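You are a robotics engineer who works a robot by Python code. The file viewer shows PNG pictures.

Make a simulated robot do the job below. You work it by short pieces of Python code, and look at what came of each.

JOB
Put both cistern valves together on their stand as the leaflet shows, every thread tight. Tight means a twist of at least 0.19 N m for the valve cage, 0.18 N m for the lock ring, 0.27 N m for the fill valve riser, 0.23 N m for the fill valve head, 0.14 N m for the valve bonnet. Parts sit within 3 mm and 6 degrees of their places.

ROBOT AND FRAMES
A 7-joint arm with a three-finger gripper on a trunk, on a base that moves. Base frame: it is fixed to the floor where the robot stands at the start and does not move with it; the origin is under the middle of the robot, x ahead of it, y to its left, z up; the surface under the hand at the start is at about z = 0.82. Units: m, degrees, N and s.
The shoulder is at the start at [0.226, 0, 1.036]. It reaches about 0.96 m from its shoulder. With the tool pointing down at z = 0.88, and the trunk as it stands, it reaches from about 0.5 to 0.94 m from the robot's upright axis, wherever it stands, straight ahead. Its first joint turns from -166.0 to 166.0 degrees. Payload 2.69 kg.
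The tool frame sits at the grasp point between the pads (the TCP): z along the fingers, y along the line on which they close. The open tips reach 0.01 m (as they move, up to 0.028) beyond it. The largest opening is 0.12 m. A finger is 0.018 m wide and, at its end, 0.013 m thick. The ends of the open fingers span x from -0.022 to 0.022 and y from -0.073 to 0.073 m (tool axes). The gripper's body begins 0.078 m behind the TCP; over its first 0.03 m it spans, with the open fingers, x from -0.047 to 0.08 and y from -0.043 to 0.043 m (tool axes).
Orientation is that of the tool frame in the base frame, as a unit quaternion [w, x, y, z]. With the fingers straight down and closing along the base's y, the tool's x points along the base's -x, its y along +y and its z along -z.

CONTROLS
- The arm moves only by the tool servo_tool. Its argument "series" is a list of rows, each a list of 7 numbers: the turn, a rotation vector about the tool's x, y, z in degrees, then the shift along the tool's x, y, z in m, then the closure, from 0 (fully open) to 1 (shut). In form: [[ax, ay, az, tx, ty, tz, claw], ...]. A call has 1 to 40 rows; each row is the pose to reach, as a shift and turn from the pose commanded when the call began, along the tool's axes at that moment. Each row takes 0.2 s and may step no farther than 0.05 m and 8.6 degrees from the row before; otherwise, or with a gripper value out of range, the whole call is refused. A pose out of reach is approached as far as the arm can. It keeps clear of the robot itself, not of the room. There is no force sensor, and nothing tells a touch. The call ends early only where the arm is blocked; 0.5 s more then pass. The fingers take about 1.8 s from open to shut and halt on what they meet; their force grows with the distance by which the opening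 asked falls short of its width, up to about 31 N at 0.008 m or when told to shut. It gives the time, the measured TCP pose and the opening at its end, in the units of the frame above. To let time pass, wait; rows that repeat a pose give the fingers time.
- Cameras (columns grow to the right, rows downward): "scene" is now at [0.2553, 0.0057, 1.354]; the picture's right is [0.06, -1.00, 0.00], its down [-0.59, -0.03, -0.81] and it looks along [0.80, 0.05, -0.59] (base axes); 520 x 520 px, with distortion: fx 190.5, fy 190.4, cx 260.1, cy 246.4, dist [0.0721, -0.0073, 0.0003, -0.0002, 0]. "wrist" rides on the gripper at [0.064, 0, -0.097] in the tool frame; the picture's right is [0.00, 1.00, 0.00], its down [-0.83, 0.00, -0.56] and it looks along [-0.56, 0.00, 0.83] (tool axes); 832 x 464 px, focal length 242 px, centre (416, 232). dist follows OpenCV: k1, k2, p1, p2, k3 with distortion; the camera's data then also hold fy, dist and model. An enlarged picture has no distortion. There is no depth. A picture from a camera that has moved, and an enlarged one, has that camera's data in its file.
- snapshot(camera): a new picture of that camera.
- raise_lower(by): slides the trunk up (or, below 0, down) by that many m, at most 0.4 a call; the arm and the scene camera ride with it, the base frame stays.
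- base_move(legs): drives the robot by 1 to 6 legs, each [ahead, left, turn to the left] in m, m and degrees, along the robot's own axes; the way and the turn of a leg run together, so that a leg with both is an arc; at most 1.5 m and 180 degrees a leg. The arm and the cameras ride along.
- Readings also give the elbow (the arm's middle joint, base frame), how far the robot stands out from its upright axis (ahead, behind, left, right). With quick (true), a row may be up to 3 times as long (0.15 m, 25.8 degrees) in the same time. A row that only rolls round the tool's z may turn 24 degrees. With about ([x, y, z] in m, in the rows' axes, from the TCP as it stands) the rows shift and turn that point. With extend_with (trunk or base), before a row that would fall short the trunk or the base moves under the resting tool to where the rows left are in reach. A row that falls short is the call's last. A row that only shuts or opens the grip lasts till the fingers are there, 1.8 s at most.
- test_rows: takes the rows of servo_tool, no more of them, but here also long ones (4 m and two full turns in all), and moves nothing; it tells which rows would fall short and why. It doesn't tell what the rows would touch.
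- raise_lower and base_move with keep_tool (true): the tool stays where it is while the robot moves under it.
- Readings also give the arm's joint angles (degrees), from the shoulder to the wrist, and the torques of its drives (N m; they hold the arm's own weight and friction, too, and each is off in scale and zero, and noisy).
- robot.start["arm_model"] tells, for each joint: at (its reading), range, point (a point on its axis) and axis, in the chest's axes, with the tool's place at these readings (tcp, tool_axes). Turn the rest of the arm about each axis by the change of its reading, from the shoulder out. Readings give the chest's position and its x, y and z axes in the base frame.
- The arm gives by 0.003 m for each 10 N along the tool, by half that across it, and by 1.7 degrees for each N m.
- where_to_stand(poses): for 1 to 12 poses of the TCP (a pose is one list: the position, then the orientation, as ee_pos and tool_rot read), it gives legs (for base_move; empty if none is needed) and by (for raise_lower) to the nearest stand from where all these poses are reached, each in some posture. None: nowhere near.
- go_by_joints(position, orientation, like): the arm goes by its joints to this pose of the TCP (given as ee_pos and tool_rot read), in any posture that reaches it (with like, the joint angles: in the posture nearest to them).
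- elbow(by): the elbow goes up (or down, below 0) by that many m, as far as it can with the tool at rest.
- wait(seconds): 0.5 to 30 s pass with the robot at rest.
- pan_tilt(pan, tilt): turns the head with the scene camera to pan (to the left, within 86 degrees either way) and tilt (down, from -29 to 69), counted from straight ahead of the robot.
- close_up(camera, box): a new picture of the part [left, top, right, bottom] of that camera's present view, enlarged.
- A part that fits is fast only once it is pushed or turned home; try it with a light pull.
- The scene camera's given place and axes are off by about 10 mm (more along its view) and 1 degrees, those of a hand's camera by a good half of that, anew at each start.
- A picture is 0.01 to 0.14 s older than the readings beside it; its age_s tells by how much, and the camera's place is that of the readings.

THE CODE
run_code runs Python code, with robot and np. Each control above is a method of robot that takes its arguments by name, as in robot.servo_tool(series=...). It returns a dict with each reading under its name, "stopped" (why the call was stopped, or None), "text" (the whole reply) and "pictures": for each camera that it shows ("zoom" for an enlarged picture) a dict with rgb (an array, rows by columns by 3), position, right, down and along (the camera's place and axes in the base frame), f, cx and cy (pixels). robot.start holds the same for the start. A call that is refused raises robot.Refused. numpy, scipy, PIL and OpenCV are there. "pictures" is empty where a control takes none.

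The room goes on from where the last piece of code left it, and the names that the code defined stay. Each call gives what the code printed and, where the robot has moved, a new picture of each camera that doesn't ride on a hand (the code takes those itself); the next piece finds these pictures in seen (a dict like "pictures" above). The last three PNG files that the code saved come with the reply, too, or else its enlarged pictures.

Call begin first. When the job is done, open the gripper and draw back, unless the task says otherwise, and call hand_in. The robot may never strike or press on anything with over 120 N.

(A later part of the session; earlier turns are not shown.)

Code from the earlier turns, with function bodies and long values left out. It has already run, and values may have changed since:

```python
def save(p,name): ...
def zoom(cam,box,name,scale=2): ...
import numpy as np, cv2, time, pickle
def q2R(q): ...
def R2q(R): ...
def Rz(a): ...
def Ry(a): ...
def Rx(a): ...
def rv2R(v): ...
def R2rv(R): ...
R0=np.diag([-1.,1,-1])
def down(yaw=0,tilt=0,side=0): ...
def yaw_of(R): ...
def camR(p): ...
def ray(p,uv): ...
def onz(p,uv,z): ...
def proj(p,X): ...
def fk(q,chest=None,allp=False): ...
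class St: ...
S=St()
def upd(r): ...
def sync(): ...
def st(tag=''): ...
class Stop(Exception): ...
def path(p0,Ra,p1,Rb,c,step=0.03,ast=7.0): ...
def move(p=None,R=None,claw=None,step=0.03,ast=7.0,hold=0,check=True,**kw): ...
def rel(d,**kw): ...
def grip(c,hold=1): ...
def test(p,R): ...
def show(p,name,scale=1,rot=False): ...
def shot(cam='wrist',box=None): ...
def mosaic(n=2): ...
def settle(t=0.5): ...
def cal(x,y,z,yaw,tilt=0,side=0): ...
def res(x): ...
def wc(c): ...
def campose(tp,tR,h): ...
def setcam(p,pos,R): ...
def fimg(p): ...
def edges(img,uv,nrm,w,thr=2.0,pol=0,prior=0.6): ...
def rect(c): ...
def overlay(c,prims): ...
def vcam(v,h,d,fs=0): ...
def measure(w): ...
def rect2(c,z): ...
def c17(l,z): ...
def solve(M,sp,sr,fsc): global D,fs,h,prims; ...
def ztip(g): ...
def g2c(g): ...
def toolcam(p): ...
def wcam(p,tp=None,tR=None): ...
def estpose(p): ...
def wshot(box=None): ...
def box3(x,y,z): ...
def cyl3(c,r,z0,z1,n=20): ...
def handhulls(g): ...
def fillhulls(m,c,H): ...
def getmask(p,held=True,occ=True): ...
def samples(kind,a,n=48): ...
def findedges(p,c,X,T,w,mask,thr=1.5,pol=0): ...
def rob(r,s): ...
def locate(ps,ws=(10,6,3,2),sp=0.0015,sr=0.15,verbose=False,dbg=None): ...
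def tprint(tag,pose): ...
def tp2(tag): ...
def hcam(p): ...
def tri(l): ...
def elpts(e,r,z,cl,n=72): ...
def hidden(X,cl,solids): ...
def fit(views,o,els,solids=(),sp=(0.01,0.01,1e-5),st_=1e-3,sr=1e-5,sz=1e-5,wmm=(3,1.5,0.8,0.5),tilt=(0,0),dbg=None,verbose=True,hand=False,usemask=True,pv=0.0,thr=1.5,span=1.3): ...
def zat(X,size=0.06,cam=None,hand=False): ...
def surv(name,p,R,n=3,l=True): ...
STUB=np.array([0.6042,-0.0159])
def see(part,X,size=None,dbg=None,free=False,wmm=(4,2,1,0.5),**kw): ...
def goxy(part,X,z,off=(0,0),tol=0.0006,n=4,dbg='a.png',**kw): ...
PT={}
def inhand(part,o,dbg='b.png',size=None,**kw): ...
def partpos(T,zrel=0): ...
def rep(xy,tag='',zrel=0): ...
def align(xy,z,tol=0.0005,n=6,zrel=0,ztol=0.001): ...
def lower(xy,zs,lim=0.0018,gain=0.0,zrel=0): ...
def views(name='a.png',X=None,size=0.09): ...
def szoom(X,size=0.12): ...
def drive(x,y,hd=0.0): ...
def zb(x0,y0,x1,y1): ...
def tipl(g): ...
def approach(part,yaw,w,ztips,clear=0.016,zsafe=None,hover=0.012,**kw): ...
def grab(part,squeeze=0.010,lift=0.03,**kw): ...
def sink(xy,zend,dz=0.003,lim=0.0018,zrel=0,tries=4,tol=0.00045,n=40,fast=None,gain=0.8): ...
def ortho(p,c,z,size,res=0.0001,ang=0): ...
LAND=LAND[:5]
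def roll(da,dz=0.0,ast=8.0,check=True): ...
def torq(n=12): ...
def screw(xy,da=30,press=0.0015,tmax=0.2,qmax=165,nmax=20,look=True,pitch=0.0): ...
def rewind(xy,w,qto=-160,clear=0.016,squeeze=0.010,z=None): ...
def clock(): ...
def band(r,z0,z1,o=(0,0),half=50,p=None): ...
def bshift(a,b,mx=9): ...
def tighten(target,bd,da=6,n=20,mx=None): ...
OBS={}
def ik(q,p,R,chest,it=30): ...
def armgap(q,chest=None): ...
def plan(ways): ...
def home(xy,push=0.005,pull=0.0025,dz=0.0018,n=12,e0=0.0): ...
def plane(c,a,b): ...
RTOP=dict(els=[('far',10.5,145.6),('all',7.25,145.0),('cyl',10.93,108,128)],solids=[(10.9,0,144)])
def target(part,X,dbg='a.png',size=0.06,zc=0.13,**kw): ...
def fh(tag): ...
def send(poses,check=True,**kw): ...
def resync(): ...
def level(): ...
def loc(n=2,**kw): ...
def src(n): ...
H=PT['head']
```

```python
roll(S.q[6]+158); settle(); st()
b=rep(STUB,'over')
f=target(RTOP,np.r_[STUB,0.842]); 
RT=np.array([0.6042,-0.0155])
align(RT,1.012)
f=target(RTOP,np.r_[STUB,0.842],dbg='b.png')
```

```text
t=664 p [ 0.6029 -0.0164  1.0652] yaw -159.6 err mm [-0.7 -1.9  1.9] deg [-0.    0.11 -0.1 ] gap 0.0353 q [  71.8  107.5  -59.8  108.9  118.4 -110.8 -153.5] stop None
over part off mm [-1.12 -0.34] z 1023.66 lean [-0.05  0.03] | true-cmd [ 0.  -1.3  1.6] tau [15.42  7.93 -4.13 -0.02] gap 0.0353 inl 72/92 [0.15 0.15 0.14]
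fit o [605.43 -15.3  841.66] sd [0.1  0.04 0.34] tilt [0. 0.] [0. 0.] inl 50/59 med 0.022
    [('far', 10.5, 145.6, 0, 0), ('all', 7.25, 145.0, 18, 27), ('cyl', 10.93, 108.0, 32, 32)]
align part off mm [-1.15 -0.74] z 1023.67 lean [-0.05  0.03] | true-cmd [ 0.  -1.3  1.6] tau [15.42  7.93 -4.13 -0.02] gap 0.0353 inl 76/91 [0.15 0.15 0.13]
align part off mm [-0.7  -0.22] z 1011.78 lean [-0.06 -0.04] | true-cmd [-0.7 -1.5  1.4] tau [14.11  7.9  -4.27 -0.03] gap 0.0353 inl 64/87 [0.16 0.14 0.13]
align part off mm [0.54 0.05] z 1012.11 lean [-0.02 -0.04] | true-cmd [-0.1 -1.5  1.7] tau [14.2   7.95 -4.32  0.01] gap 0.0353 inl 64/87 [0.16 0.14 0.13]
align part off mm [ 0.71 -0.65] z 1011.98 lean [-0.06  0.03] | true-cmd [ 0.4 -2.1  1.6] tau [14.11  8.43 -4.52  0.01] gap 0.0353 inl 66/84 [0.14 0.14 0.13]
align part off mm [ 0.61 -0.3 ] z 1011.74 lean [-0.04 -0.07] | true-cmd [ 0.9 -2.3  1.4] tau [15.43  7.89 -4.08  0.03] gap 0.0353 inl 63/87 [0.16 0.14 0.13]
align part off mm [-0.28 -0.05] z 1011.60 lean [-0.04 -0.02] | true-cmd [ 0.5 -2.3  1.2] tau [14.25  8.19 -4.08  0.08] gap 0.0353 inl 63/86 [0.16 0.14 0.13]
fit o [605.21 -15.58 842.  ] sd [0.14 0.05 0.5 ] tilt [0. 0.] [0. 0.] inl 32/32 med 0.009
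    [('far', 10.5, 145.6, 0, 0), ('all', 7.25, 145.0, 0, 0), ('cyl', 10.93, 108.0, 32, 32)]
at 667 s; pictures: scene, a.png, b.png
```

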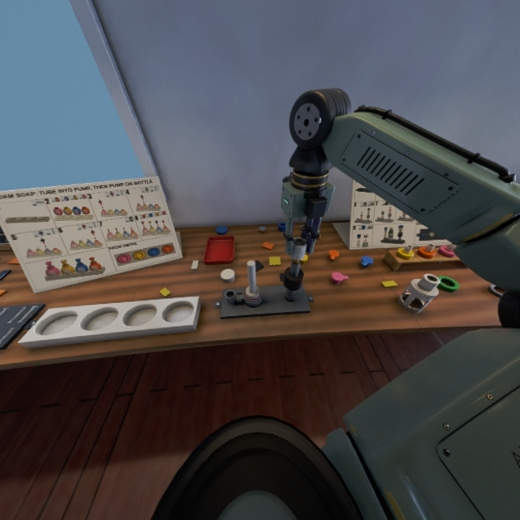

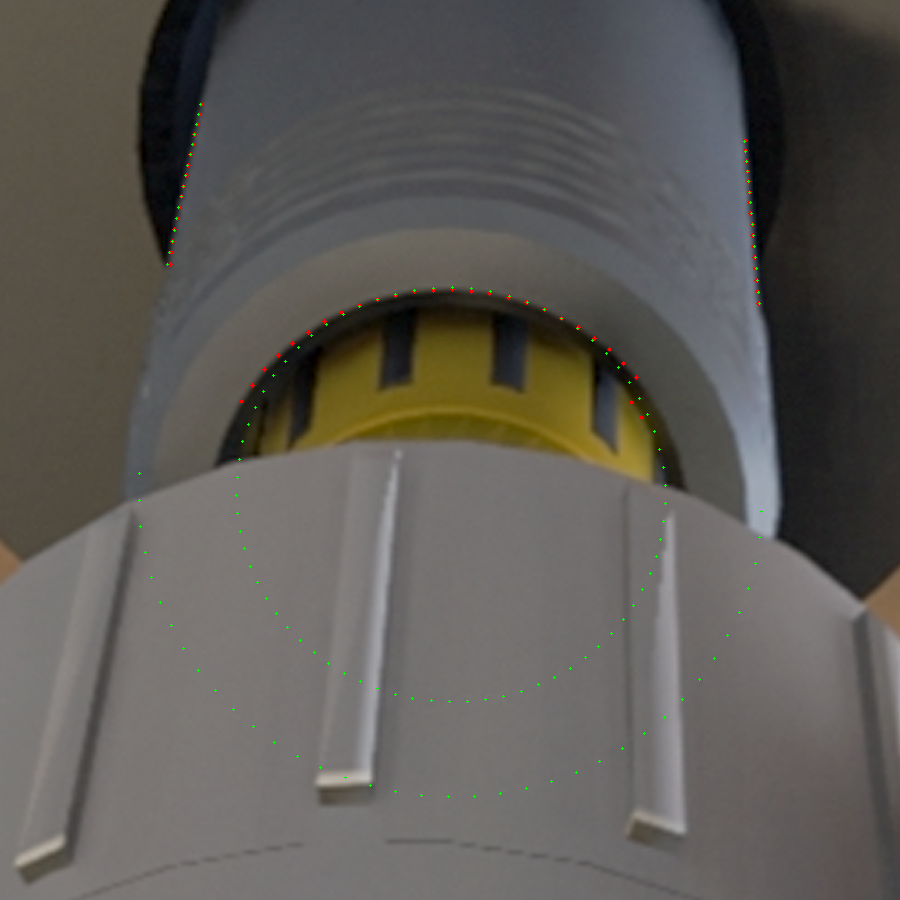

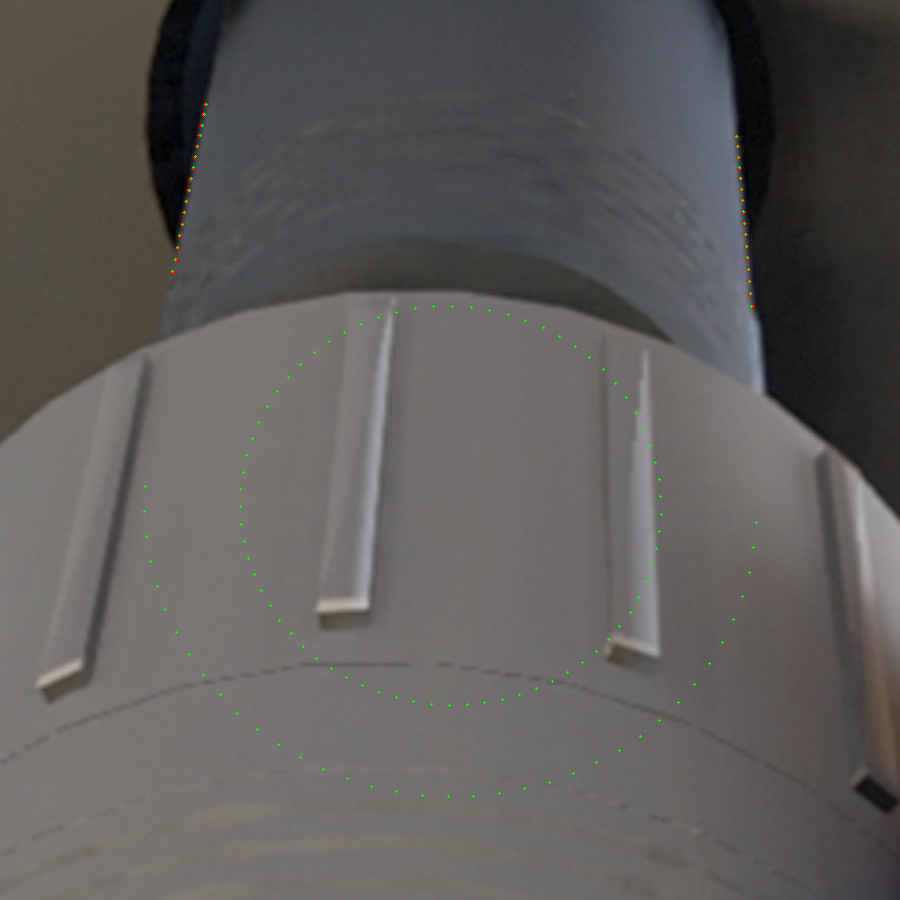

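```python
RT=np.array([0.6050,-0.0154])
rep(RT)
ok=sink(RT,0.966,dz=0.003,tries=2); print(ok)
views('b.png',np.r_[STUB,0.985],0.08)
```

```text
part off mm [-1.1  -0.15] z 1011.60 lean [-0.04 -0.02] | true-cmd [ 0.5 -2.3  1.2] tau [14.25  8.19 -4.08  0.08] gap 0.0353 inl 63/87 [0.16 0.14 0.13]
to 1008.6 part off mm [-0.89  0.96] z 1009.46 lean [-0.03 -0.02] | true-cmd [-0.2 -1.2  2.1] tau [14.06  8.39 -4.31 -0.06] gap 0.0353 inl 66/85 [0.14 0.14 0.13]
to 1005.6 part off mm [ 0.18 -0.09] z 1006.46 lean [-0.07 -0.02] | true-cmd [ 0.2 -1.5  2.1] tau [14.45  8.21 -3.76 -0.06] gap 0.0353 inl 57/85 [0.14 0.14 0.13]
to 1002.6 part off mm [ 1.24 -1.04] z 1004.04 lean [-0.07 -0.01] | true-cmd [ 1.2 -2.4  2.7] tau [14.35  8.03 -3.69 -0.03] gap 0.0353 inl 56/83 [0.14 0.14 0.13]
to 999.6 part off mm [-0.77  0.01] z 999.96 lean [-0.05 -0.02] | true-cmd [ 0.2 -2.2  1.6] tau [14.75  7.83 -3.84  0.  ] gap 0.0353 inl 59/87 [0.14 0.14 0.12]
to 996.6 part off mm [-0.29 -0.27] z 996.16 lean [-0.03 -0.09] | true-cmd [ 0.1 -2.5  0.8] tau [14.1   8.16 -3.78  0.01] gap 0.0353 inl 55/80 [0.13 0.14 0.12]
to 993.6 part off mm [-1.13 -0.13] z 994.08 lean [-0.06 -0.01] | true-cmd [-0.8 -2.4  1.7] tau [13.94  8.55 -3.41  0.12] gap 0.0353 inl 60/77 [0.13 0.14 0.12]
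to 990.6 part off mm [0.07 0.88] z 991.76 lean [-0.04 -0.04] | true-cmd [-0.5 -1.4  2.4] tau [14.44  8.18 -3.4   0.  ] gap 0.0353 inl 57/76 [0.13 0.13 0.12]
to 987.6 part off mm [0.26 0.57] z 988.77 lean [-0.05  0.  ] | true-cmd [-0.3 -0.9  2.4] tau [13.75  8.08 -3.45 -0.02] gap 0.0353 inl 62/78 [0.13 0.13 0.12]
to 984.6 part off mm [0.29 0.14] z 984.72 lean [-0.07 -0.02] | true-cmd [-0.2 -0.9  1.3] tau [14.63  8.35 -3.37 -0.01] gap 0.0353 inl 53/79 [0.13 0.13 0.12]
to 981.6 part off mm [0.48 0.15] z 981.47 lean [-0.03 -0.01] | true-cmd [-0.  -0.9  1.1] tau [14.63  8.47 -3.88 -0.05] gap 0.0353 inl 56/79 [0.12 0.13 0.12]
to 978.6 part off mm [ 0.2  -0.27] z 979.14 lean [-0.01 -0.02] | true-cmd [ 0.1 -1.3  1.8] tau [13.89  7.14 -2.9   0.14] gap 0.0353 inl 55/77 [0.12 0.13 0.12]
to 975.6 part off mm [ 0.22 -0.26] z 979.16 lean [-0.06 -0.04] | true-cmd [ 0.1 -1.3  4.8] tau [12.39  4.31 -2.2   0.02] gap 0.0353 inl 58/78 [0.12 0.13 0.12]
to 978.9 part off mm [ 0.25 -0.28] z 979.12 lean [-0.07 -0.04] | true-cmd [ 0.3 -1.6  1.5] tau [14.1   7.66 -2.68  0.03] gap 0.0353 inl 54/78 [0.12 0.13 0.12]
to 975.9 part off mm [ 0.29 -0.26] z 979.15 lean [-0.06 -0.05] | true-cmd [ 0.4 -1.6  4.5] tau [13.1   5.73 -2.67 -0.06] gap 0.0353 inl 52/77 [0.12 0.13 0.12]
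to 978.9 part off mm [ 0.27 -0.22] z 979.16 lean [-0.01  0.03] | true-cmd [ 0.7 -1.8  1.5] tau [15.13 10.07 -3.97 -0.01] gap 0.0353 inl 55/78 [0.12 0.13 0.12]
to 975.9 part off mm [ 0.3  -0.22] z 979.12 lean [-0.02  0.04] | true-cmd [ 0.7 -1.8  4.5] tau [12.56  6.4  -2.13  0.04] gap 0.0353 inl 54/77 [0.12 0.13 0.12]
  held up at 979.1
False
at 677 s; pictures: scene, b.png
```

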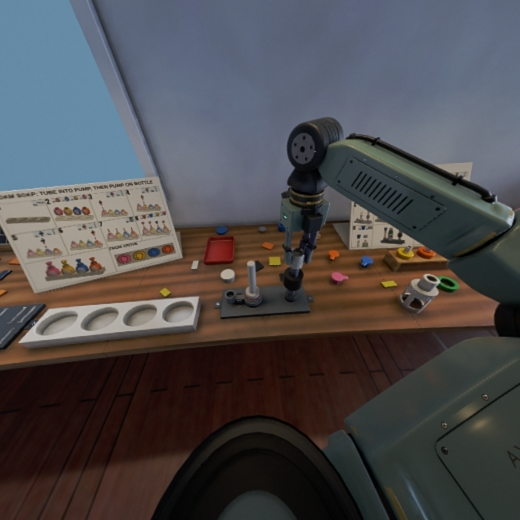

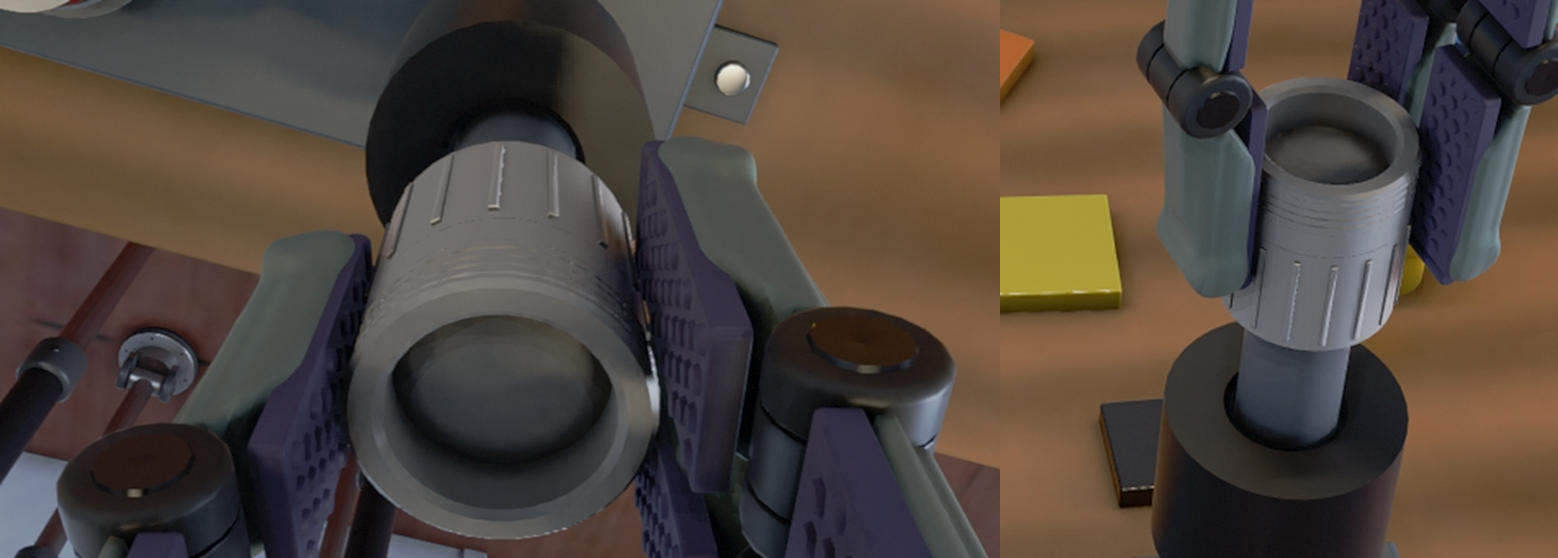

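```python
print(S.cp,S.T[0])
S.turned=0
cxy=np.array([0.6043,-0.0143])
print(screw(cxy,da=32,press=0.003,tmax=0.2,pitch=0.0019))
```

```text
[ 0.6052 -0.0134  1.0158] [ 0.6059 -0.0152  1.0203]
turned 32 q7 -123 z 979.11 tq 0.05 yawlag 0.19 true-cmd [ 1.2 -1.1  3.2] off [ 1.2 -1.1] tau [13.29  6.81 -2.31  0.92 -0.97] gap 0.0353 81
turned 64 q7 -94 z 979.48 tq 0.01 yawlag -0.05 true-cmd [ 0.  -2.6  3.5] off [ 0.  -2.6] tau [12.57  6.9  -2.79  1.09 -0.26] gap 0.0353 59
turned 96 q7 -61 z 978.88 tq 0.01 yawlag 0.03 true-cmd [ 0.3 -2.9  2.6] off [ 0.3 -2.9] tau [13.5   7.02 -3.25  0.56 -0.54] gap 0.0353 104
turned 128 q7 -30 z 979.88 tq 0.00 yawlag 0.21 true-cmd [-1.2 -3.1  4.2] off [-1.2 -3.1] tau [12.96  7.28 -3.11  1.26 -0.43] gap 0.0353 68
turned 160 q7 3 z 978.07 tq 0.09 yawlag -0.08 true-cmd [-0.6 -1.9  1.4] off [-0.6 -1.9] tau [13.39  8.39 -3.95  0.56  0.42] gap 0.0353 70
turned 192 q7 35 z 977.85 tq 0.06 yawlag 0.03 true-cmd [-0.3 -1.6  3. ] off [-0.3 -1.6] tau [12.91  6.82 -4.75 -0.25  0.69] gap 0.0353 87
turned 224 q7 67 z 977.60 tq 0.06 yawlag 0.02 true-cmd [ 0.6 -0.9  2.9] off [ 0.6 -0.9] tau [12.54  6.76 -4.21 -0.19  0.47] gap 0.0353 43
turned 256 q7 98 z 979.53 tq 0.04 yawlag -0.15 true-cmd [-1.6 -1.   5.1] off [-1.6 -1. ] tau [12.59  6.02 -4.   -0.32 -0.53] gap 0.0353 91
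turned 288 q7 130 z 979.10 tq 0.01 yawlag -0.02 true-cmd [-0.7 -1.2  2.7] off [-0.7 -1.2] tau [13.63  7.05 -5.   -0.56 -0.69] gap 0.0353 104
turned 320 q7 162 z 976.92 tq 0.07 yawlag -0.17 true-cmd [ 0.  -0.8  1. ] off [ 0.  -0.8] tau [13.02  7.39 -4.17 -0.04 -1.14] gap 0.0353 70
turned 323 q7 165 z 978.89 tq 0.04 yawlag -0.10 true-cmd [-0.4 -0.6  5. ] off [-0.4 -0.6] tau [12.66  5.59 -3.29  0.15 -1.17] gap 0.0353 45
end
at 699 s; pictures: scene, 2675_zoom.png, 2676_zoom.png, 2677_zoom.png
```

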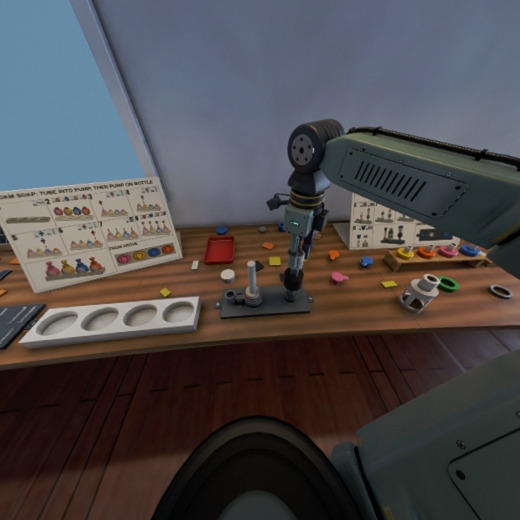

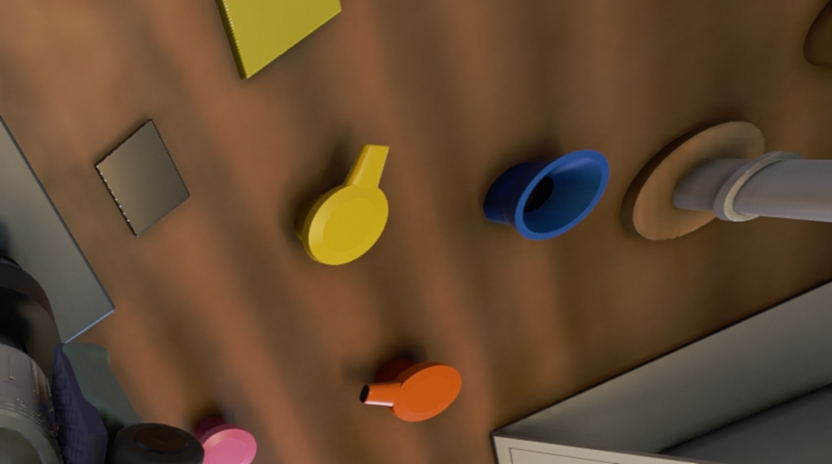

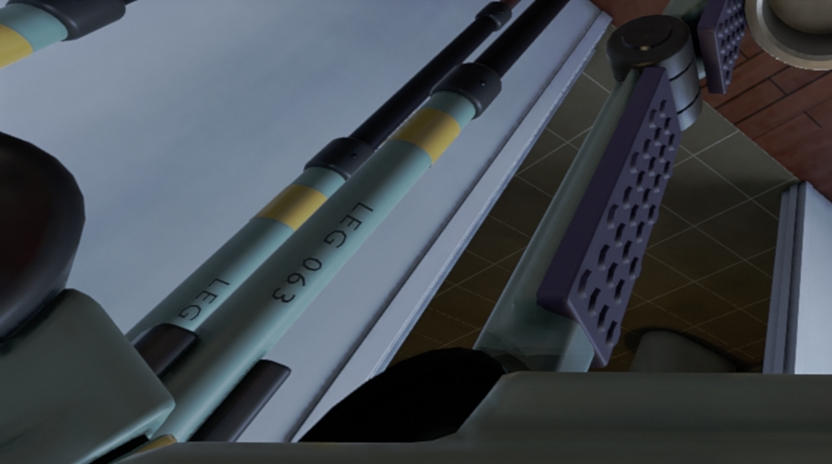

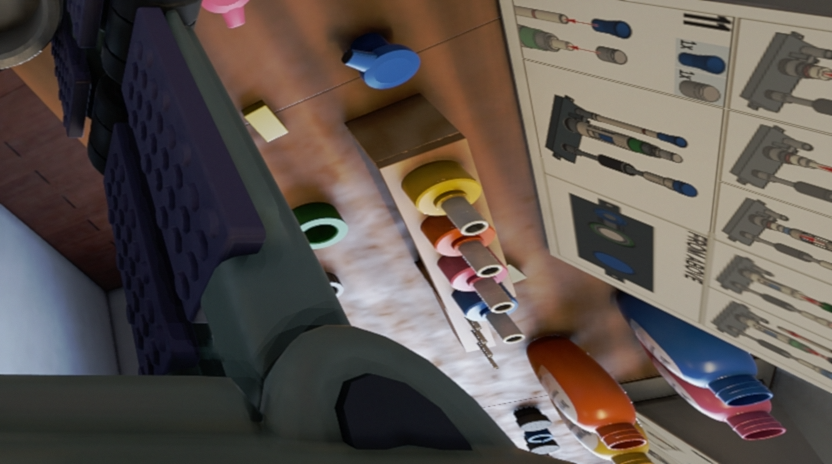

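```python
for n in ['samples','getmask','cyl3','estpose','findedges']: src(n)
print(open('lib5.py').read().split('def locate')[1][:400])
print(LAND); print([ (np.round(o.mean(0),3),np.round(o.max(0)-o.min(0),3)) for o in S.occ])
T=loc(dbg='a.png'); print(S.info)
im=cv2.imread('a.png'); cv2.imwrite('a.png',cv2.resize(im,None,fx=0.5,fy=0.5,interpolation=cv2.INTER_AREA))
```

```text
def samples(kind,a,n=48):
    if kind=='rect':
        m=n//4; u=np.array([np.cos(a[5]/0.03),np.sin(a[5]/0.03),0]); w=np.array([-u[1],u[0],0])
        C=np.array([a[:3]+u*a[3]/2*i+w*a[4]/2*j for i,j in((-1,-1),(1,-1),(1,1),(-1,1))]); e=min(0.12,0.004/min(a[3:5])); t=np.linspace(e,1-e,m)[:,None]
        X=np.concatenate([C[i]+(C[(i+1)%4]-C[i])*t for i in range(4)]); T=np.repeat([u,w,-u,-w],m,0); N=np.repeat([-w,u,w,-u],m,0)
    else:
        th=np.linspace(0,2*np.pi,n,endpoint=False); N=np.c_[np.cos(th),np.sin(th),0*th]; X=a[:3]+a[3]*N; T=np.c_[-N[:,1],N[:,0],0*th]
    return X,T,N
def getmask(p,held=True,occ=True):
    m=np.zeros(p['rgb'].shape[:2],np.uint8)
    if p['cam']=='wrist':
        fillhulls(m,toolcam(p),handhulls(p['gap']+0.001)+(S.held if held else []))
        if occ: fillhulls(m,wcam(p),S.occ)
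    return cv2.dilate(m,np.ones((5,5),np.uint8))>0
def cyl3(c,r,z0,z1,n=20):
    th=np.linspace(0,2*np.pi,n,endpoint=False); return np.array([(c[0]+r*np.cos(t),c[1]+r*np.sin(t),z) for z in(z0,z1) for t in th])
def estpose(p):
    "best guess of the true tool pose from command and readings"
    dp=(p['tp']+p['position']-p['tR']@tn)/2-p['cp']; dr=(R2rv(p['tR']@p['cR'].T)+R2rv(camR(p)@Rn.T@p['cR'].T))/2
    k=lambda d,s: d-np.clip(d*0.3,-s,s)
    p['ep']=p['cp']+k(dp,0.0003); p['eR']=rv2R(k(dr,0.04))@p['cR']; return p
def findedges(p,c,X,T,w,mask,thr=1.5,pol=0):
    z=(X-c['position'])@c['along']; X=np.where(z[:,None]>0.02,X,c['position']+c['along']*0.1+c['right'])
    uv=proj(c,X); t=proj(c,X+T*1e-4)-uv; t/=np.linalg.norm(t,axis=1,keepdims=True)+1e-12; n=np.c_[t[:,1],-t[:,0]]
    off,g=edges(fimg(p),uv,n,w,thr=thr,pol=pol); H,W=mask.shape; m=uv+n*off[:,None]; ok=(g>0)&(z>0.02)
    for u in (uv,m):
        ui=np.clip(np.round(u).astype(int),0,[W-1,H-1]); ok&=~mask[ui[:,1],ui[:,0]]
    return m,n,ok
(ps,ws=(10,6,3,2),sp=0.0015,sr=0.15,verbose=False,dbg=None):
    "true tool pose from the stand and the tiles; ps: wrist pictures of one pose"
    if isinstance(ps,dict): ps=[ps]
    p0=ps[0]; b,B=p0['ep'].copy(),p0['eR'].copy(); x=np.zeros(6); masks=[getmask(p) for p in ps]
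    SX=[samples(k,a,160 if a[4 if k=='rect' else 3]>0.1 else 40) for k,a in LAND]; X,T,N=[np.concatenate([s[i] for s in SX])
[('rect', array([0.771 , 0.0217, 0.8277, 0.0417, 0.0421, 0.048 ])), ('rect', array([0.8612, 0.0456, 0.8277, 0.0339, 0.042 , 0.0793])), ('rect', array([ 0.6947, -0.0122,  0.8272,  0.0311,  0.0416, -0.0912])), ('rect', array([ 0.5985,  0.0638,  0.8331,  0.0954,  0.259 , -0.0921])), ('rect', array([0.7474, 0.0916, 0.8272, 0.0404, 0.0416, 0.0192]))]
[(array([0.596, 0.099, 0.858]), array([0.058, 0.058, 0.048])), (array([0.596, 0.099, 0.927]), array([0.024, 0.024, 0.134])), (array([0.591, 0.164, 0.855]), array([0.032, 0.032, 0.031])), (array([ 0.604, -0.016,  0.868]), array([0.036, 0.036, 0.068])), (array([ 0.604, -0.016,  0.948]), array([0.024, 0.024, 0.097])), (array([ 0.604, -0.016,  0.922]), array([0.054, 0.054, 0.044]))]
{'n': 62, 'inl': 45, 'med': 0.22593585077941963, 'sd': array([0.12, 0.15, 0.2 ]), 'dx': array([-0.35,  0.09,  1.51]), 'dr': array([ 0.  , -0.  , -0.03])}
at 699 s; pictures: a.png
```

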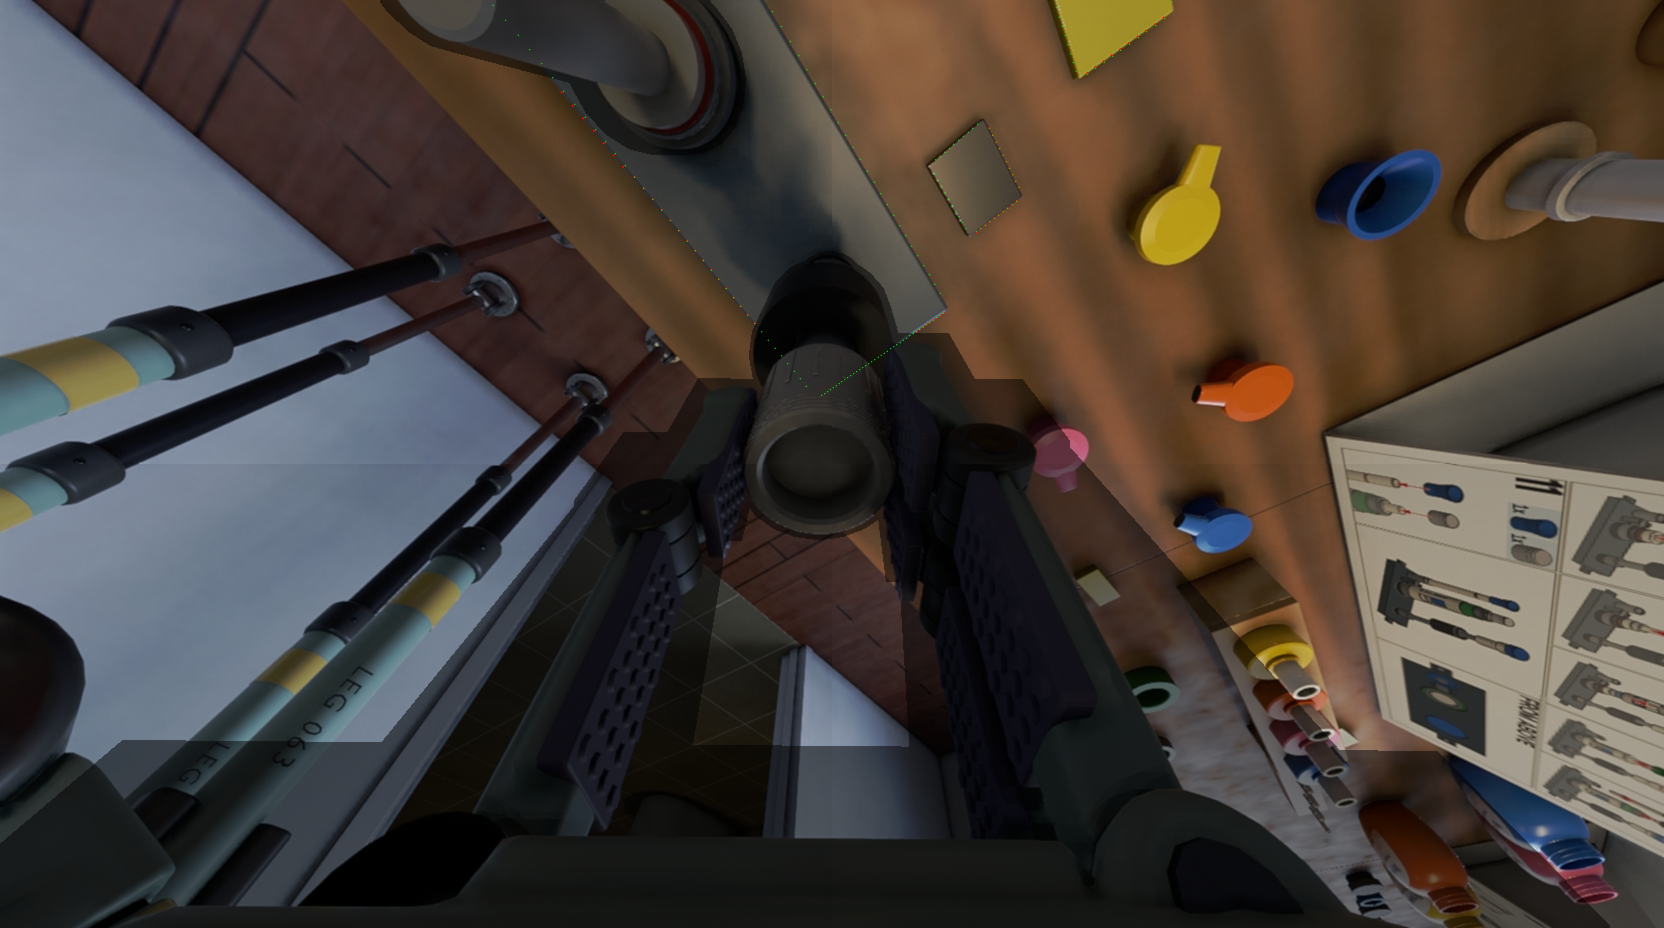

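```python
code='''
FLT=dict(els=[('near',25.72,0),('cyl',25.7,3,39),('near',25.75,41.3)],solids=[(25.5,0,41)])
def quiet():
    show(np.zeros((8,8,3),np.uint8),'x.png')
def href(ref,zref,ztcp,dbg=None,size=None):
    "origin of a fixed reference part on the tool's axis, in the hand frame; zref: its known height, ztcp: guess of the TCP's height"
    top=max(max(e[2:]) for e in ref['els'])*1e-3; rad=max(e[1] for e in ref['els'])*1e-3; o=np.array([0,0,zref-ztcp])
    p=zat(o+[0,0,top/2],size or 2*rad+0.03,hand=True)
    f=fit([(p,hcam(p))],o,ref['els'],ref.get('solids',()),sp=(0.004,0.004,0.004),wmm=(3,1.5,0.8,0.5),dbg=dbg,verbose=False,thr=1.0); return f
def centre(part,zo,tol=0.0007,n=4,dbg=None):
    "open fingers round a fixed part: bring its origin to (0,0,zo) of the hand frame"
    o=np.array([0,0,zo])
    for k in range(n):
        f=inhand(part,o,dbg=dbg,st_=0.3,sp=(0.004,0.004,0.003),verbose=False); o=f['o']; d=S.cR@R0@(o-[0,0,zo]); print('  centre',np.round(o*1e3,2),f['inl'],f['n'])
        if np.hypot(*d[:2])<tol and abs(d[2])<0.0012 or k==n-1: break
        if abs(d[2])<0.0012: d[2]=0
        rel(d*(1 if k==0 else 0.7),step=0.008)
    return o
def regrip(part,zo,w,qto=-160,clear=0.016,squeeze=0.010,up=0.0015):
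    rel([0,0,up]); grip(g2c(w+clear)); roll(S.q[6]-qto); settle()
    centre(part,zo); grip(g2c(max(0,w-squeeze))); print('regrip gap',S.gap,'q7',S.q[6])
def stroke(da=32,tmax=0.15,pitch=0.0019,qmax=165,press=0.0015,nmax=30,ref=None,every=3):
    "turn clockwise about the commanded axis, sinking with the pitch, till the wrist ends or the torque rises"
    if press: rel([0,0,-press])
    for i in range(nmax):
        a=min(da,qmax-S.q[6])
        if a<4: return 'end'
        move(S.cp-[0,0,pitch*a/360],Rz(-a)@S.cR,ast=8.0); S.turned+=a; t1=S.tau[6]-S.t0
        t=torq(3)[0]; tq=(3*(t[6]-S.t0)+t1)/4; s=''
        if ref and i%every==every-1:
            f=href(ref[0],ref[1],S.p[2]); s='tcp z %.2f part z %.2f axis %s %d/%d'%((ref[1]-f['o'][2])*1e3,(ref[1]-f['o'][2]+S.ho[2])*1e3,np.round(f['o'][:2]*1e3,1),f['inl'],f['n'])
        print('turned %d q7 %.0f tq %.2f'%(S.turned,S.q[6],tq),'read-cmd',np.round((S.p-S.cp)*1e3,1),'tau',np.round(t[1:4],1),s)
        if abs(tq)>tmax: return 'torque'
    return 'steps'
'''
open('lib20.py','w').write(code); exec(code)
f=href(FLT,0.902,S.p[2],dbg='a.png'); print(f['o'],f['sd'],f['inl'],f['n'],S.p,S.cp)
f=inhand(H,S.ho,st_=0.5)
```

```text
[ 0.001   0.0001 -0.1164] [0.0001 0.     0.0003 0.     0.    ] 68 79 [ 0.6044 -0.0147  1.0191] [ 0.6043 -0.0143  1.0151]
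fit o [  0.6    0.37 -41.14] sd [0.06 0.06 0.07] tilt [ 0.16 -0.37] [0.09 0.07] inl 118/125 med 0.021
    [('far', 17.72, 41.63, 24, 25), ('near', 17.72, 0.0, 26, 28), ('all', 13.33, 41.17, 68, 72)]
at 699 s; pictures: a.png, b.png
```

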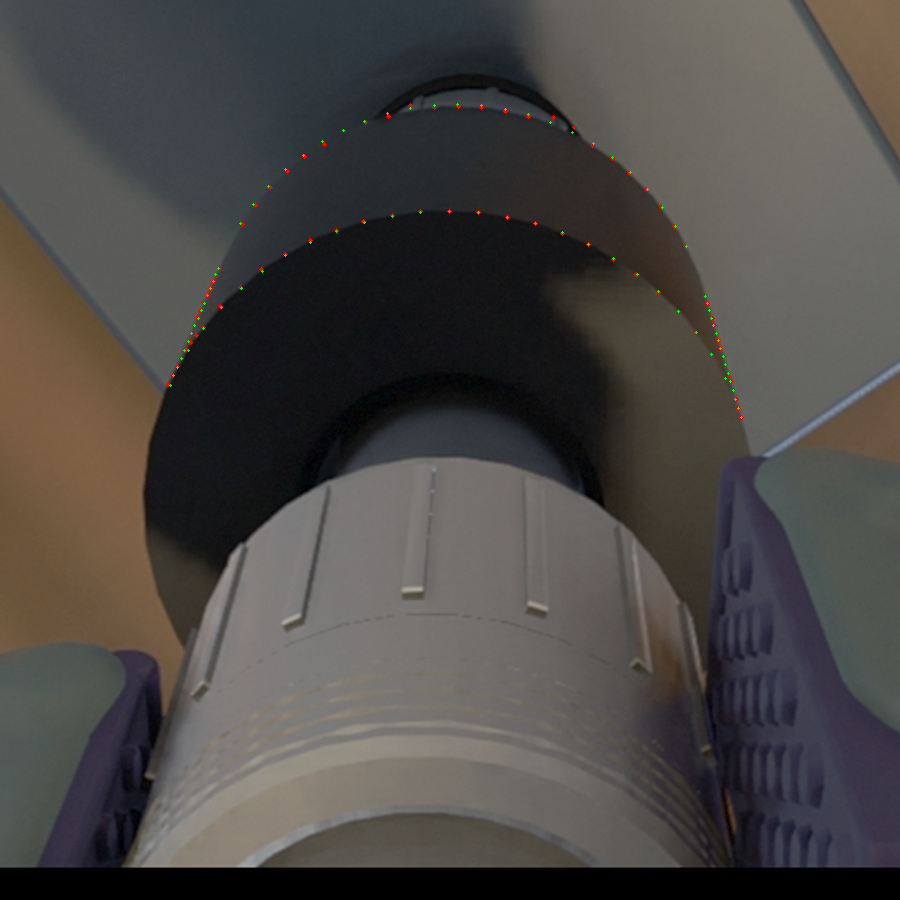

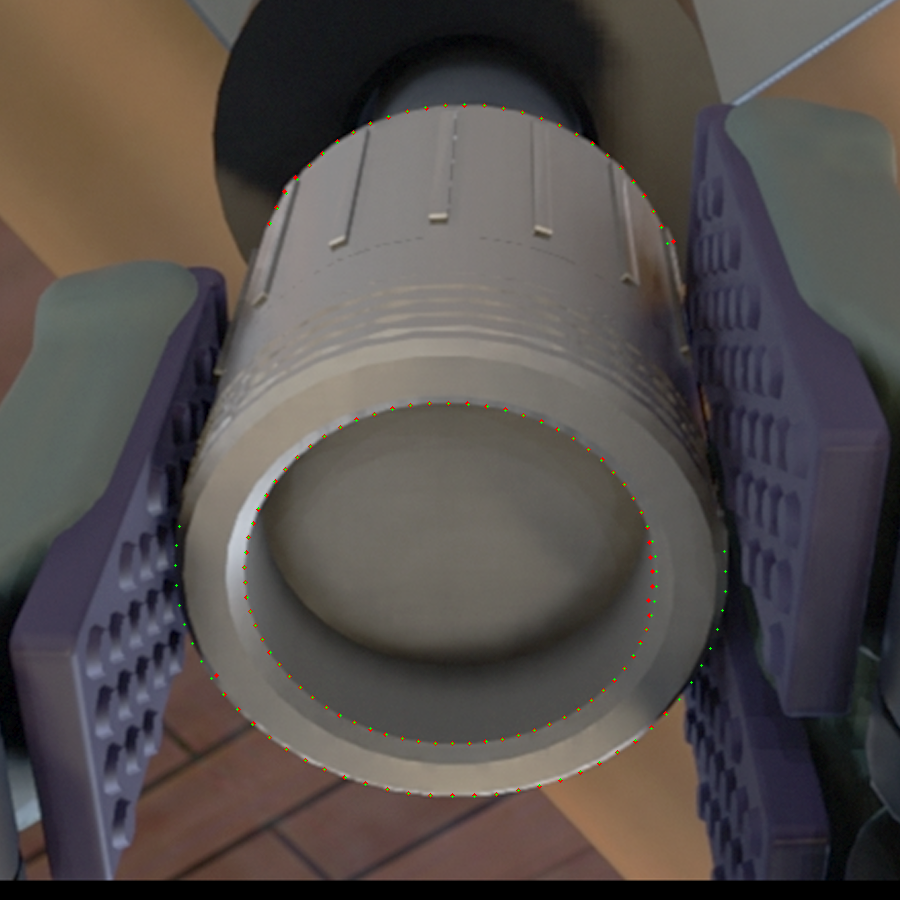

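```python
regrip(H,-0.039,0.036)
f=inhand(H,[0,0,-0.039],st_=0.5,sp=(0.003,0.003,0.003),dbg=None)
print(stroke(ref=(FLT,0.902)))
quiet()
```

```text
centre [ -1.26   0.35 -40.94] 139 142
  centre [  0.09   1.04 -38.96] 140 142
  centre [ -0.26   0.08 -38.93] 137 142
regrip gap 0.0347 q7 -154.7
fit o [ -0.28   0.47 -39.06] sd [0.06 0.06 0.08] tilt [0.22 0.06] [0.09 0.07] inl 115/119 med 0.023
    [('far', 17.72, 41.63, 24, 24), ('near', 17.72, 0.0, 27, 28), ('all', 13.33, 41.17, 64, 67)]
turned 355 q7 -126 tq 0.06 read-cmd [ 0.3 -1.   4.4] tau [13.9  7.2 -5.5] 
turned 387 q7 -95 tq 0.04 read-cmd [ 0.5 -1.2  4.4] tau [12.9  6.2 -5.1] 
turned 419 q7 -63 tq 0.03 read-cmd [ 0.4 -1.5  4.3] tau [13.2  6.6 -4.9] tcp z 1014.31 part z 975.25 axis [-0.   0.8] 78/80
turned 451 q7 -32 tq 0.03 read-cmd [-0.3 -2.2  3.7] tau [12.6  6.1 -5.1] 
turned 483 q7 1 tq 0.04 read-cmd [-0.6 -2.2  3.7] tau [12.7  6.6 -4.5] 
turned 515 q7 34 tq 0.07 read-cmd [-1.4 -0.9  3.6] tau [12.8  6.5 -4.6] tcp z 1014.01 part z 974.95 axis [-0.7  1.1] 76/78
turned 547 q7 64 tq 0.04 read-cmd [-1.5 -0.7  3.7] tau [12.3  6.7 -5.7] 
turned 579 q7 97 tq 0.01 read-cmd [-1.6 -0.4  3.7] tau [12.7  6.6 -4.3] 
turned 611 q7 130 tq 0.02 read-cmd [-1.  -0.2  3.9] tau [13.   7.8 -5.8] tcp z 1014.08 part z 975.02 axis [-0.6  0.2] 76/79
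turned 643 q7 160 tq 0.04 read-cmd [-0.9 -0.1  3.8] tau [12.8  6.1 -5.6] 
turned 647 q7 164 tq 0.06 read-cmd [-0.9 -0.1  3.9] tau [12.6  6.4 -5.2] 
end
at 735 s; pictures: scene, x.png
```

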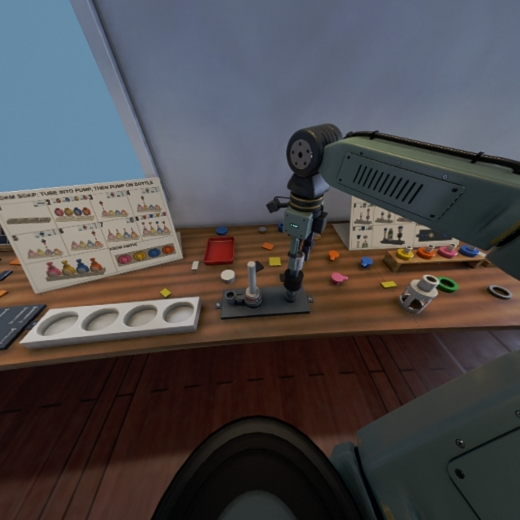

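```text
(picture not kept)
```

```python
for k in range(3):
    regrip(H,-0.039,0.036)
    f=inhand(H,[0,0,-0.039],st_=0.5,sp=(0.003,0.003,0.003),dbg=None,verbose=False)
    r=stroke(da=25,ref=(FLT,0.902),tmax=0.13,press=0.001,every=4); print(r)
    if r!='end': break
quiet()
```

```text
centre [ -0.1   -0.79 -39.02] 134 139
  centre [  0.26   0.05 -39.01] 136 142
regrip gap 0.0345 q7 -154.3
turned 672 q7 -132 tq 0.10 read-cmd [-0.4 -1.9  4.2] tau [13.7  7.  -3.5] 
turned 697 q7 -109 tq 0.05 read-cmd [-0.4 -2.2  4.1] tau [12.1  6.6 -3.2] 
turned 722 q7 -84 tq 0.07 read-cmd [-0.5 -3.9  3.2] tau [13.   7.  -4.2] 
turned 747 q7 -59 tq 0.08 read-cmd [-0.8 -4.   3.3] tau [12.7  7.5 -3.1] tcp z 1013.07 part z 974.04 axis [0.9 0.8] 75/78
turned 772 q7 -33 tq 0.02 read-cmd [-2.5 -2.8  3.4] tau [12.9  7.  -2.7] 
turned 797 q7 -9 tq 0.03 read-cmd [-2.7 -2.8  3.4] tau [12.7  6.9 -4.6] 
turned 822 q7 16 tq 0.04 read-cmd [-1.9 -1.8  2.3] tau [12.2  6.6 -3.9] 
turned 847 q7 42 tq 0.07 read-cmd [-2.1 -1.4  2.2] tau [13.2  7.6 -4.7] tcp z 1013.27 part z 974.24 axis [0.6 0.9] 68/77
turned 872 q7 66 tq 0.03 read-cmd [-1.6 -2.   3.4] tau [12.8  7.  -4.7] 
turned 897 q7 91 tq 0.02 read-cmd [-1.4 -1.7  3.4] tau [12.8  7.2 -5.7] 
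turned 922 q7 117 tq 0.08 read-cmd [-0.8 -2.4  2.9] tau [13.6  7.1 -4.7] 
turned 947 q7 142 tq -0.00 read-cmd [-0.6 -2.3  2.9] tau [13.   6.4 -4.3] tcp z 1013.03 part z 974.00 axis [ 0.6 -0. ] 70/78
turned 971 q7 164 tq 0.03 read-cmd [-0.7 -1.3  3. ] tau [13.7  7.2 -4.9] 
end
  centre [ -0.3    0.06 -40.23] 139 141
  centre [ -0.28  -0.01 -39.1 ] 142 142
regrip gap 0.0348 q7 -154.4
turned 996 q7 -131 tq 0.07 read-cmd [ 0.3 -1.9  3.9] tau [14.1  7.5 -3.7] 
turned 1021 q7 -108 tq 0.04 read-cmd [ 0.2 -1.1  3.6] tau [13.1  6.3 -3.8] 
turned 1046 q7 -84 tq 0.08 read-cmd [ 0.1 -1.3  3.7] tau [13.   6.  -3.8] 
turned 1071 q7 -60 tq 0.06 read-cmd [ 0.1 -1.3  3.7] tau [12.7  6.5 -3.9] tcp z 1010.97 part z 972.12 axis [0.2 0.6] 75/78
turned 1096 q7 -34 tq 0.02 read-cmd [-0.  -1.4  3.6] tau [13.6  7.7 -5.9] 
turned 1121 q7 -9 tq 0.06 read-cmd [-0.2 -1.3  3.7] tau [13.3  7.7 -4.3] 
turned 1146 q7 16 tq 0.03 read-cmd [-1.3 -2.3  4.4] tau [13.1  8.  -5.2] 
turned 1171 q7 41 tq 0.06 read-cmd [-1.4 -2.1  4.3] tau [13.   7.4 -4.1] tcp z 1011.06 part z 972.21 axis [-0.2  0.7] 75/78
turned 1196 q7 65 tq 0.04 read-cmd [-1.4 -2.1  4.4] tau [13.3  7.6 -5.4] 
turned 1221 q7 91 tq 0.07 read-cmd [-1.4 -2.   4.3] tau [13.2  7.4 -4.7] 
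turned 1246 q7 116 tq 0.12 read-cmd [-1.  -1.2  3.6] tau [12.5  6.6 -4.5] 
turned 1271 q7 140 tq 0.06 read-cmd [-0.9 -1.1  3.6] tau [13.1  7.5 -5.1] tcp z 1010.81 part z 971.96 axis [-0.1 -0.2] 74/77
turned 1296 q7 164 tq 0.04 read-cmd [-0.8 -1.2  3.6] tau [13.4  7.  -5.8] 
end
  centre [  0.51  -0.41 -39.86] 136 141
regrip gap 0.0353 q7 -154.8
turned 1321 q7 -132 tq 0.08 read-cmd [-0.7 -1.7  3.4] tau [13.5  7.4 -3.1] 
turned 1346 q7 -109 tq 0.07 read-cmd [-1.1 -2.2  3.5] tau [13.   7.2 -2.8] 
turned 1371 q7 -83 tq 0.04 read-cmd [-0.  -2.   4.1] tau [12.9  7.6 -3.6] 
turned 1396 q7 -59 tq 0.07 read-cmd [-0.4 -2.1  4.1] tau [13.1  7.9 -4.4] tcp z 1010.55 part z 970.60 axis [1.3 0.6] 72/76
turned 1421 q7 -33 tq 0.08 read-cmd [-2.1 -3.2  4.8] tau [12.8  6.8 -3.9] 
turned 1446 q7 -8 tq 0.13 read-cmd [-2.3 -2.9  4.8] tau [12.6  7.2 -4.6] 
turned 1471 q7 16 tq 0.23 read-cmd [-1.8 -2.8  3.8] tau [12.8  7.2 -5.9] 
torque
at 841 s; pictures: scene, x.png
```

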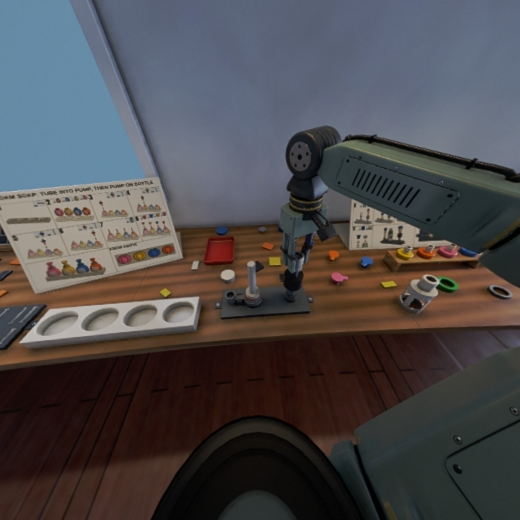

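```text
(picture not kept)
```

```python
tighten(0.34,(0.018,-0.036,-0.020),da=5,n=10)
```

```text
turned 1476 q7 22 tq first 0.20 mean 0.159 late 0.120 slip 0.00 (0.96) sum 0.0 gap 0.0353
turned 1481 q7 27 tq first 0.32 mean 0.200 late 0.168 slip 0.00 (0.97) sum 0.0 gap 0.0353
turned 1486 q7 32 tq first 0.30 mean 0.159 late 0.098 slip 0.00 (0.97) sum 0.0 gap 0.0353
turned 1491 q7 36 tq first 0.26 mean 0.208 late 0.172 slip 0.25 (0.98) sum 0.2 gap 0.0353
turned 1496 q7 42 tq first 0.38 mean 0.231 late 0.172 slip 0.25 (0.96) sum 0.5 gap 0.0353
turned 1501 q7 47 tq first 0.30 mean 0.214 late 0.175 slip 2.25 (0.94) sum 2.8 gap 0.0353
turned 1506 q7 51 tq first 0.25 mean 0.226 late 0.190 slip 1.75 (0.97) sum 4.5 gap 0.0347
turned 1511 q7 56 tq first 0.52 mean 0.268 late 0.223 slip 0.00 (0.99) sum 4.5 gap 0.0347
turned 1516 q7 61 tq first 0.37 mean 0.236 late 0.175 slip 0.00 (0.98) sum 4.5 gap 0.0347
turned 1521 q7 66 tq first 0.51 mean 0.300 late 0.255 slip 0.25 (0.98) sum 4.8 gap 0.0347
at 868 s; pictures: scene, b.png
```

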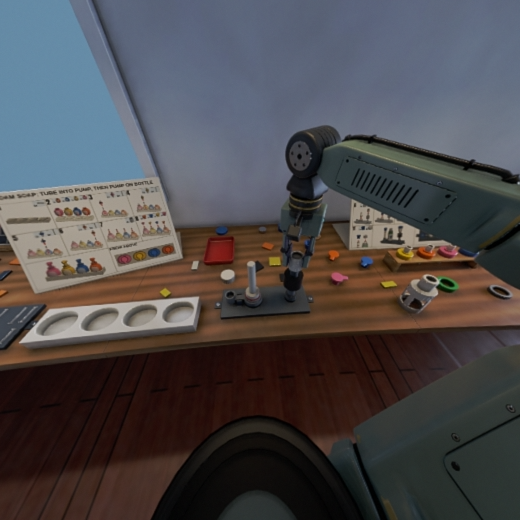

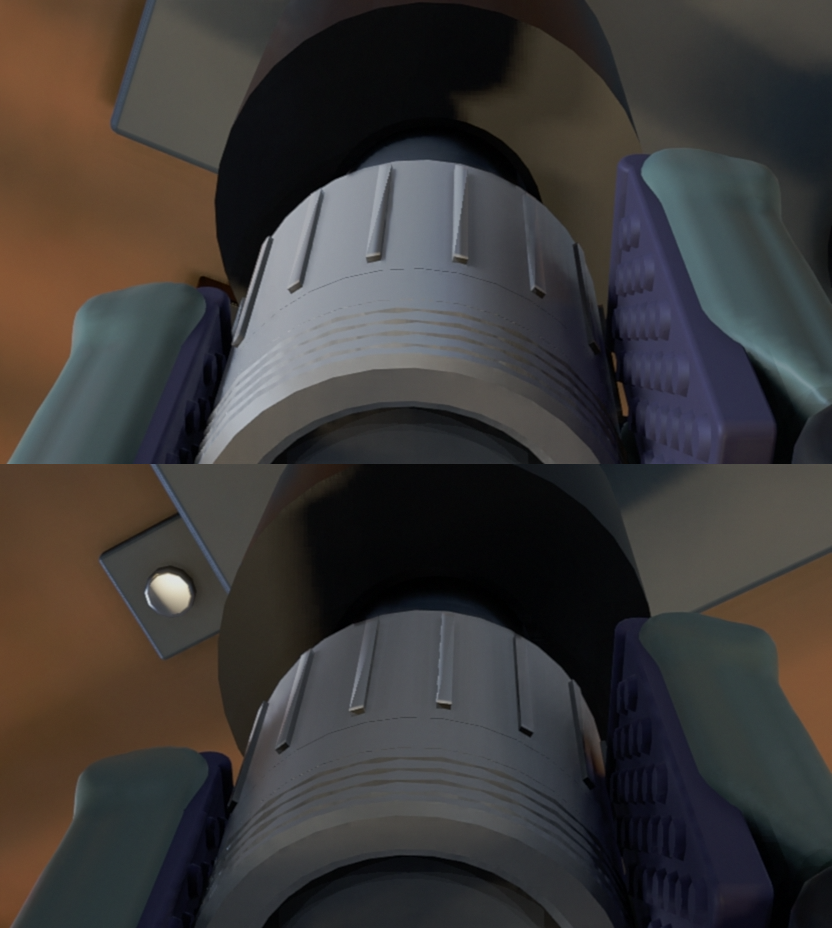

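```python
rel([0,0,0.0015]); grip(g2c(0.055)); S.held=[]
f=inhand(H,[0,0,-0.04],st_=0.5,sp=(0.003,0.003,0.003),dbg=None); S.held=[]
g=href(FLT,0.902,S.p[2]); print('head foot z',0.902-g['o'][2]+f['o'][2])
rel([0,0,0.06],step=0.015); move(R=down(4)); settle(); resync(); st()
OBS['fill']=(STUB,0.03,1.012); S.occ.append(cyl3(STUB,0.0185,0.969,1.013))
print(S.r['stands out'],S.r['trunk travel left (down, up)'],S.r['robot x, y, heading'])
views('b.png',np.r_[STUB,0.97],0.13)
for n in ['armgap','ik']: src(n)
```

```text
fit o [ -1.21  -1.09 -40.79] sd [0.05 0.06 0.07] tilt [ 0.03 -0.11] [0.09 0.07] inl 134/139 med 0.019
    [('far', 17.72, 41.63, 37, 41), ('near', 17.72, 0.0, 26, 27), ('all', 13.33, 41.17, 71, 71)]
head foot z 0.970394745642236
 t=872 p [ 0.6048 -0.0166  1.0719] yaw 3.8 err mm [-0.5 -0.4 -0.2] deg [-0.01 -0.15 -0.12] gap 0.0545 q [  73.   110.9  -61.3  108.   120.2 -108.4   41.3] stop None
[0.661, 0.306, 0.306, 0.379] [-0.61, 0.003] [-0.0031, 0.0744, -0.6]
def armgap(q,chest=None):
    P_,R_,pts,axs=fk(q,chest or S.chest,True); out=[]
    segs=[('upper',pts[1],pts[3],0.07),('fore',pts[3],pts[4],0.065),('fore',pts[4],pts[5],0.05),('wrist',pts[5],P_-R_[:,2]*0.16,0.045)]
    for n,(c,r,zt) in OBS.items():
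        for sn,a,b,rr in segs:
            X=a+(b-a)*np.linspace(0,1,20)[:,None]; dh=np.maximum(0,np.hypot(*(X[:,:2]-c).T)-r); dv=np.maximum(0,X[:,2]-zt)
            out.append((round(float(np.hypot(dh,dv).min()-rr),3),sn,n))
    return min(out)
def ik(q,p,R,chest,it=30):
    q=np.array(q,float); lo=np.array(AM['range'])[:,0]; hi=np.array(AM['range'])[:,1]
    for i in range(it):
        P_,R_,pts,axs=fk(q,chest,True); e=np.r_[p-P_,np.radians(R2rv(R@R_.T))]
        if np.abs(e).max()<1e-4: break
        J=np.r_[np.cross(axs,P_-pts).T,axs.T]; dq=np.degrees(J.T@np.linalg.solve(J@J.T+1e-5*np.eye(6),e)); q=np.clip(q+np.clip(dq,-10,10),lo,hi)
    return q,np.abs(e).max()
at 872 s; pictures: scene, b.png
```

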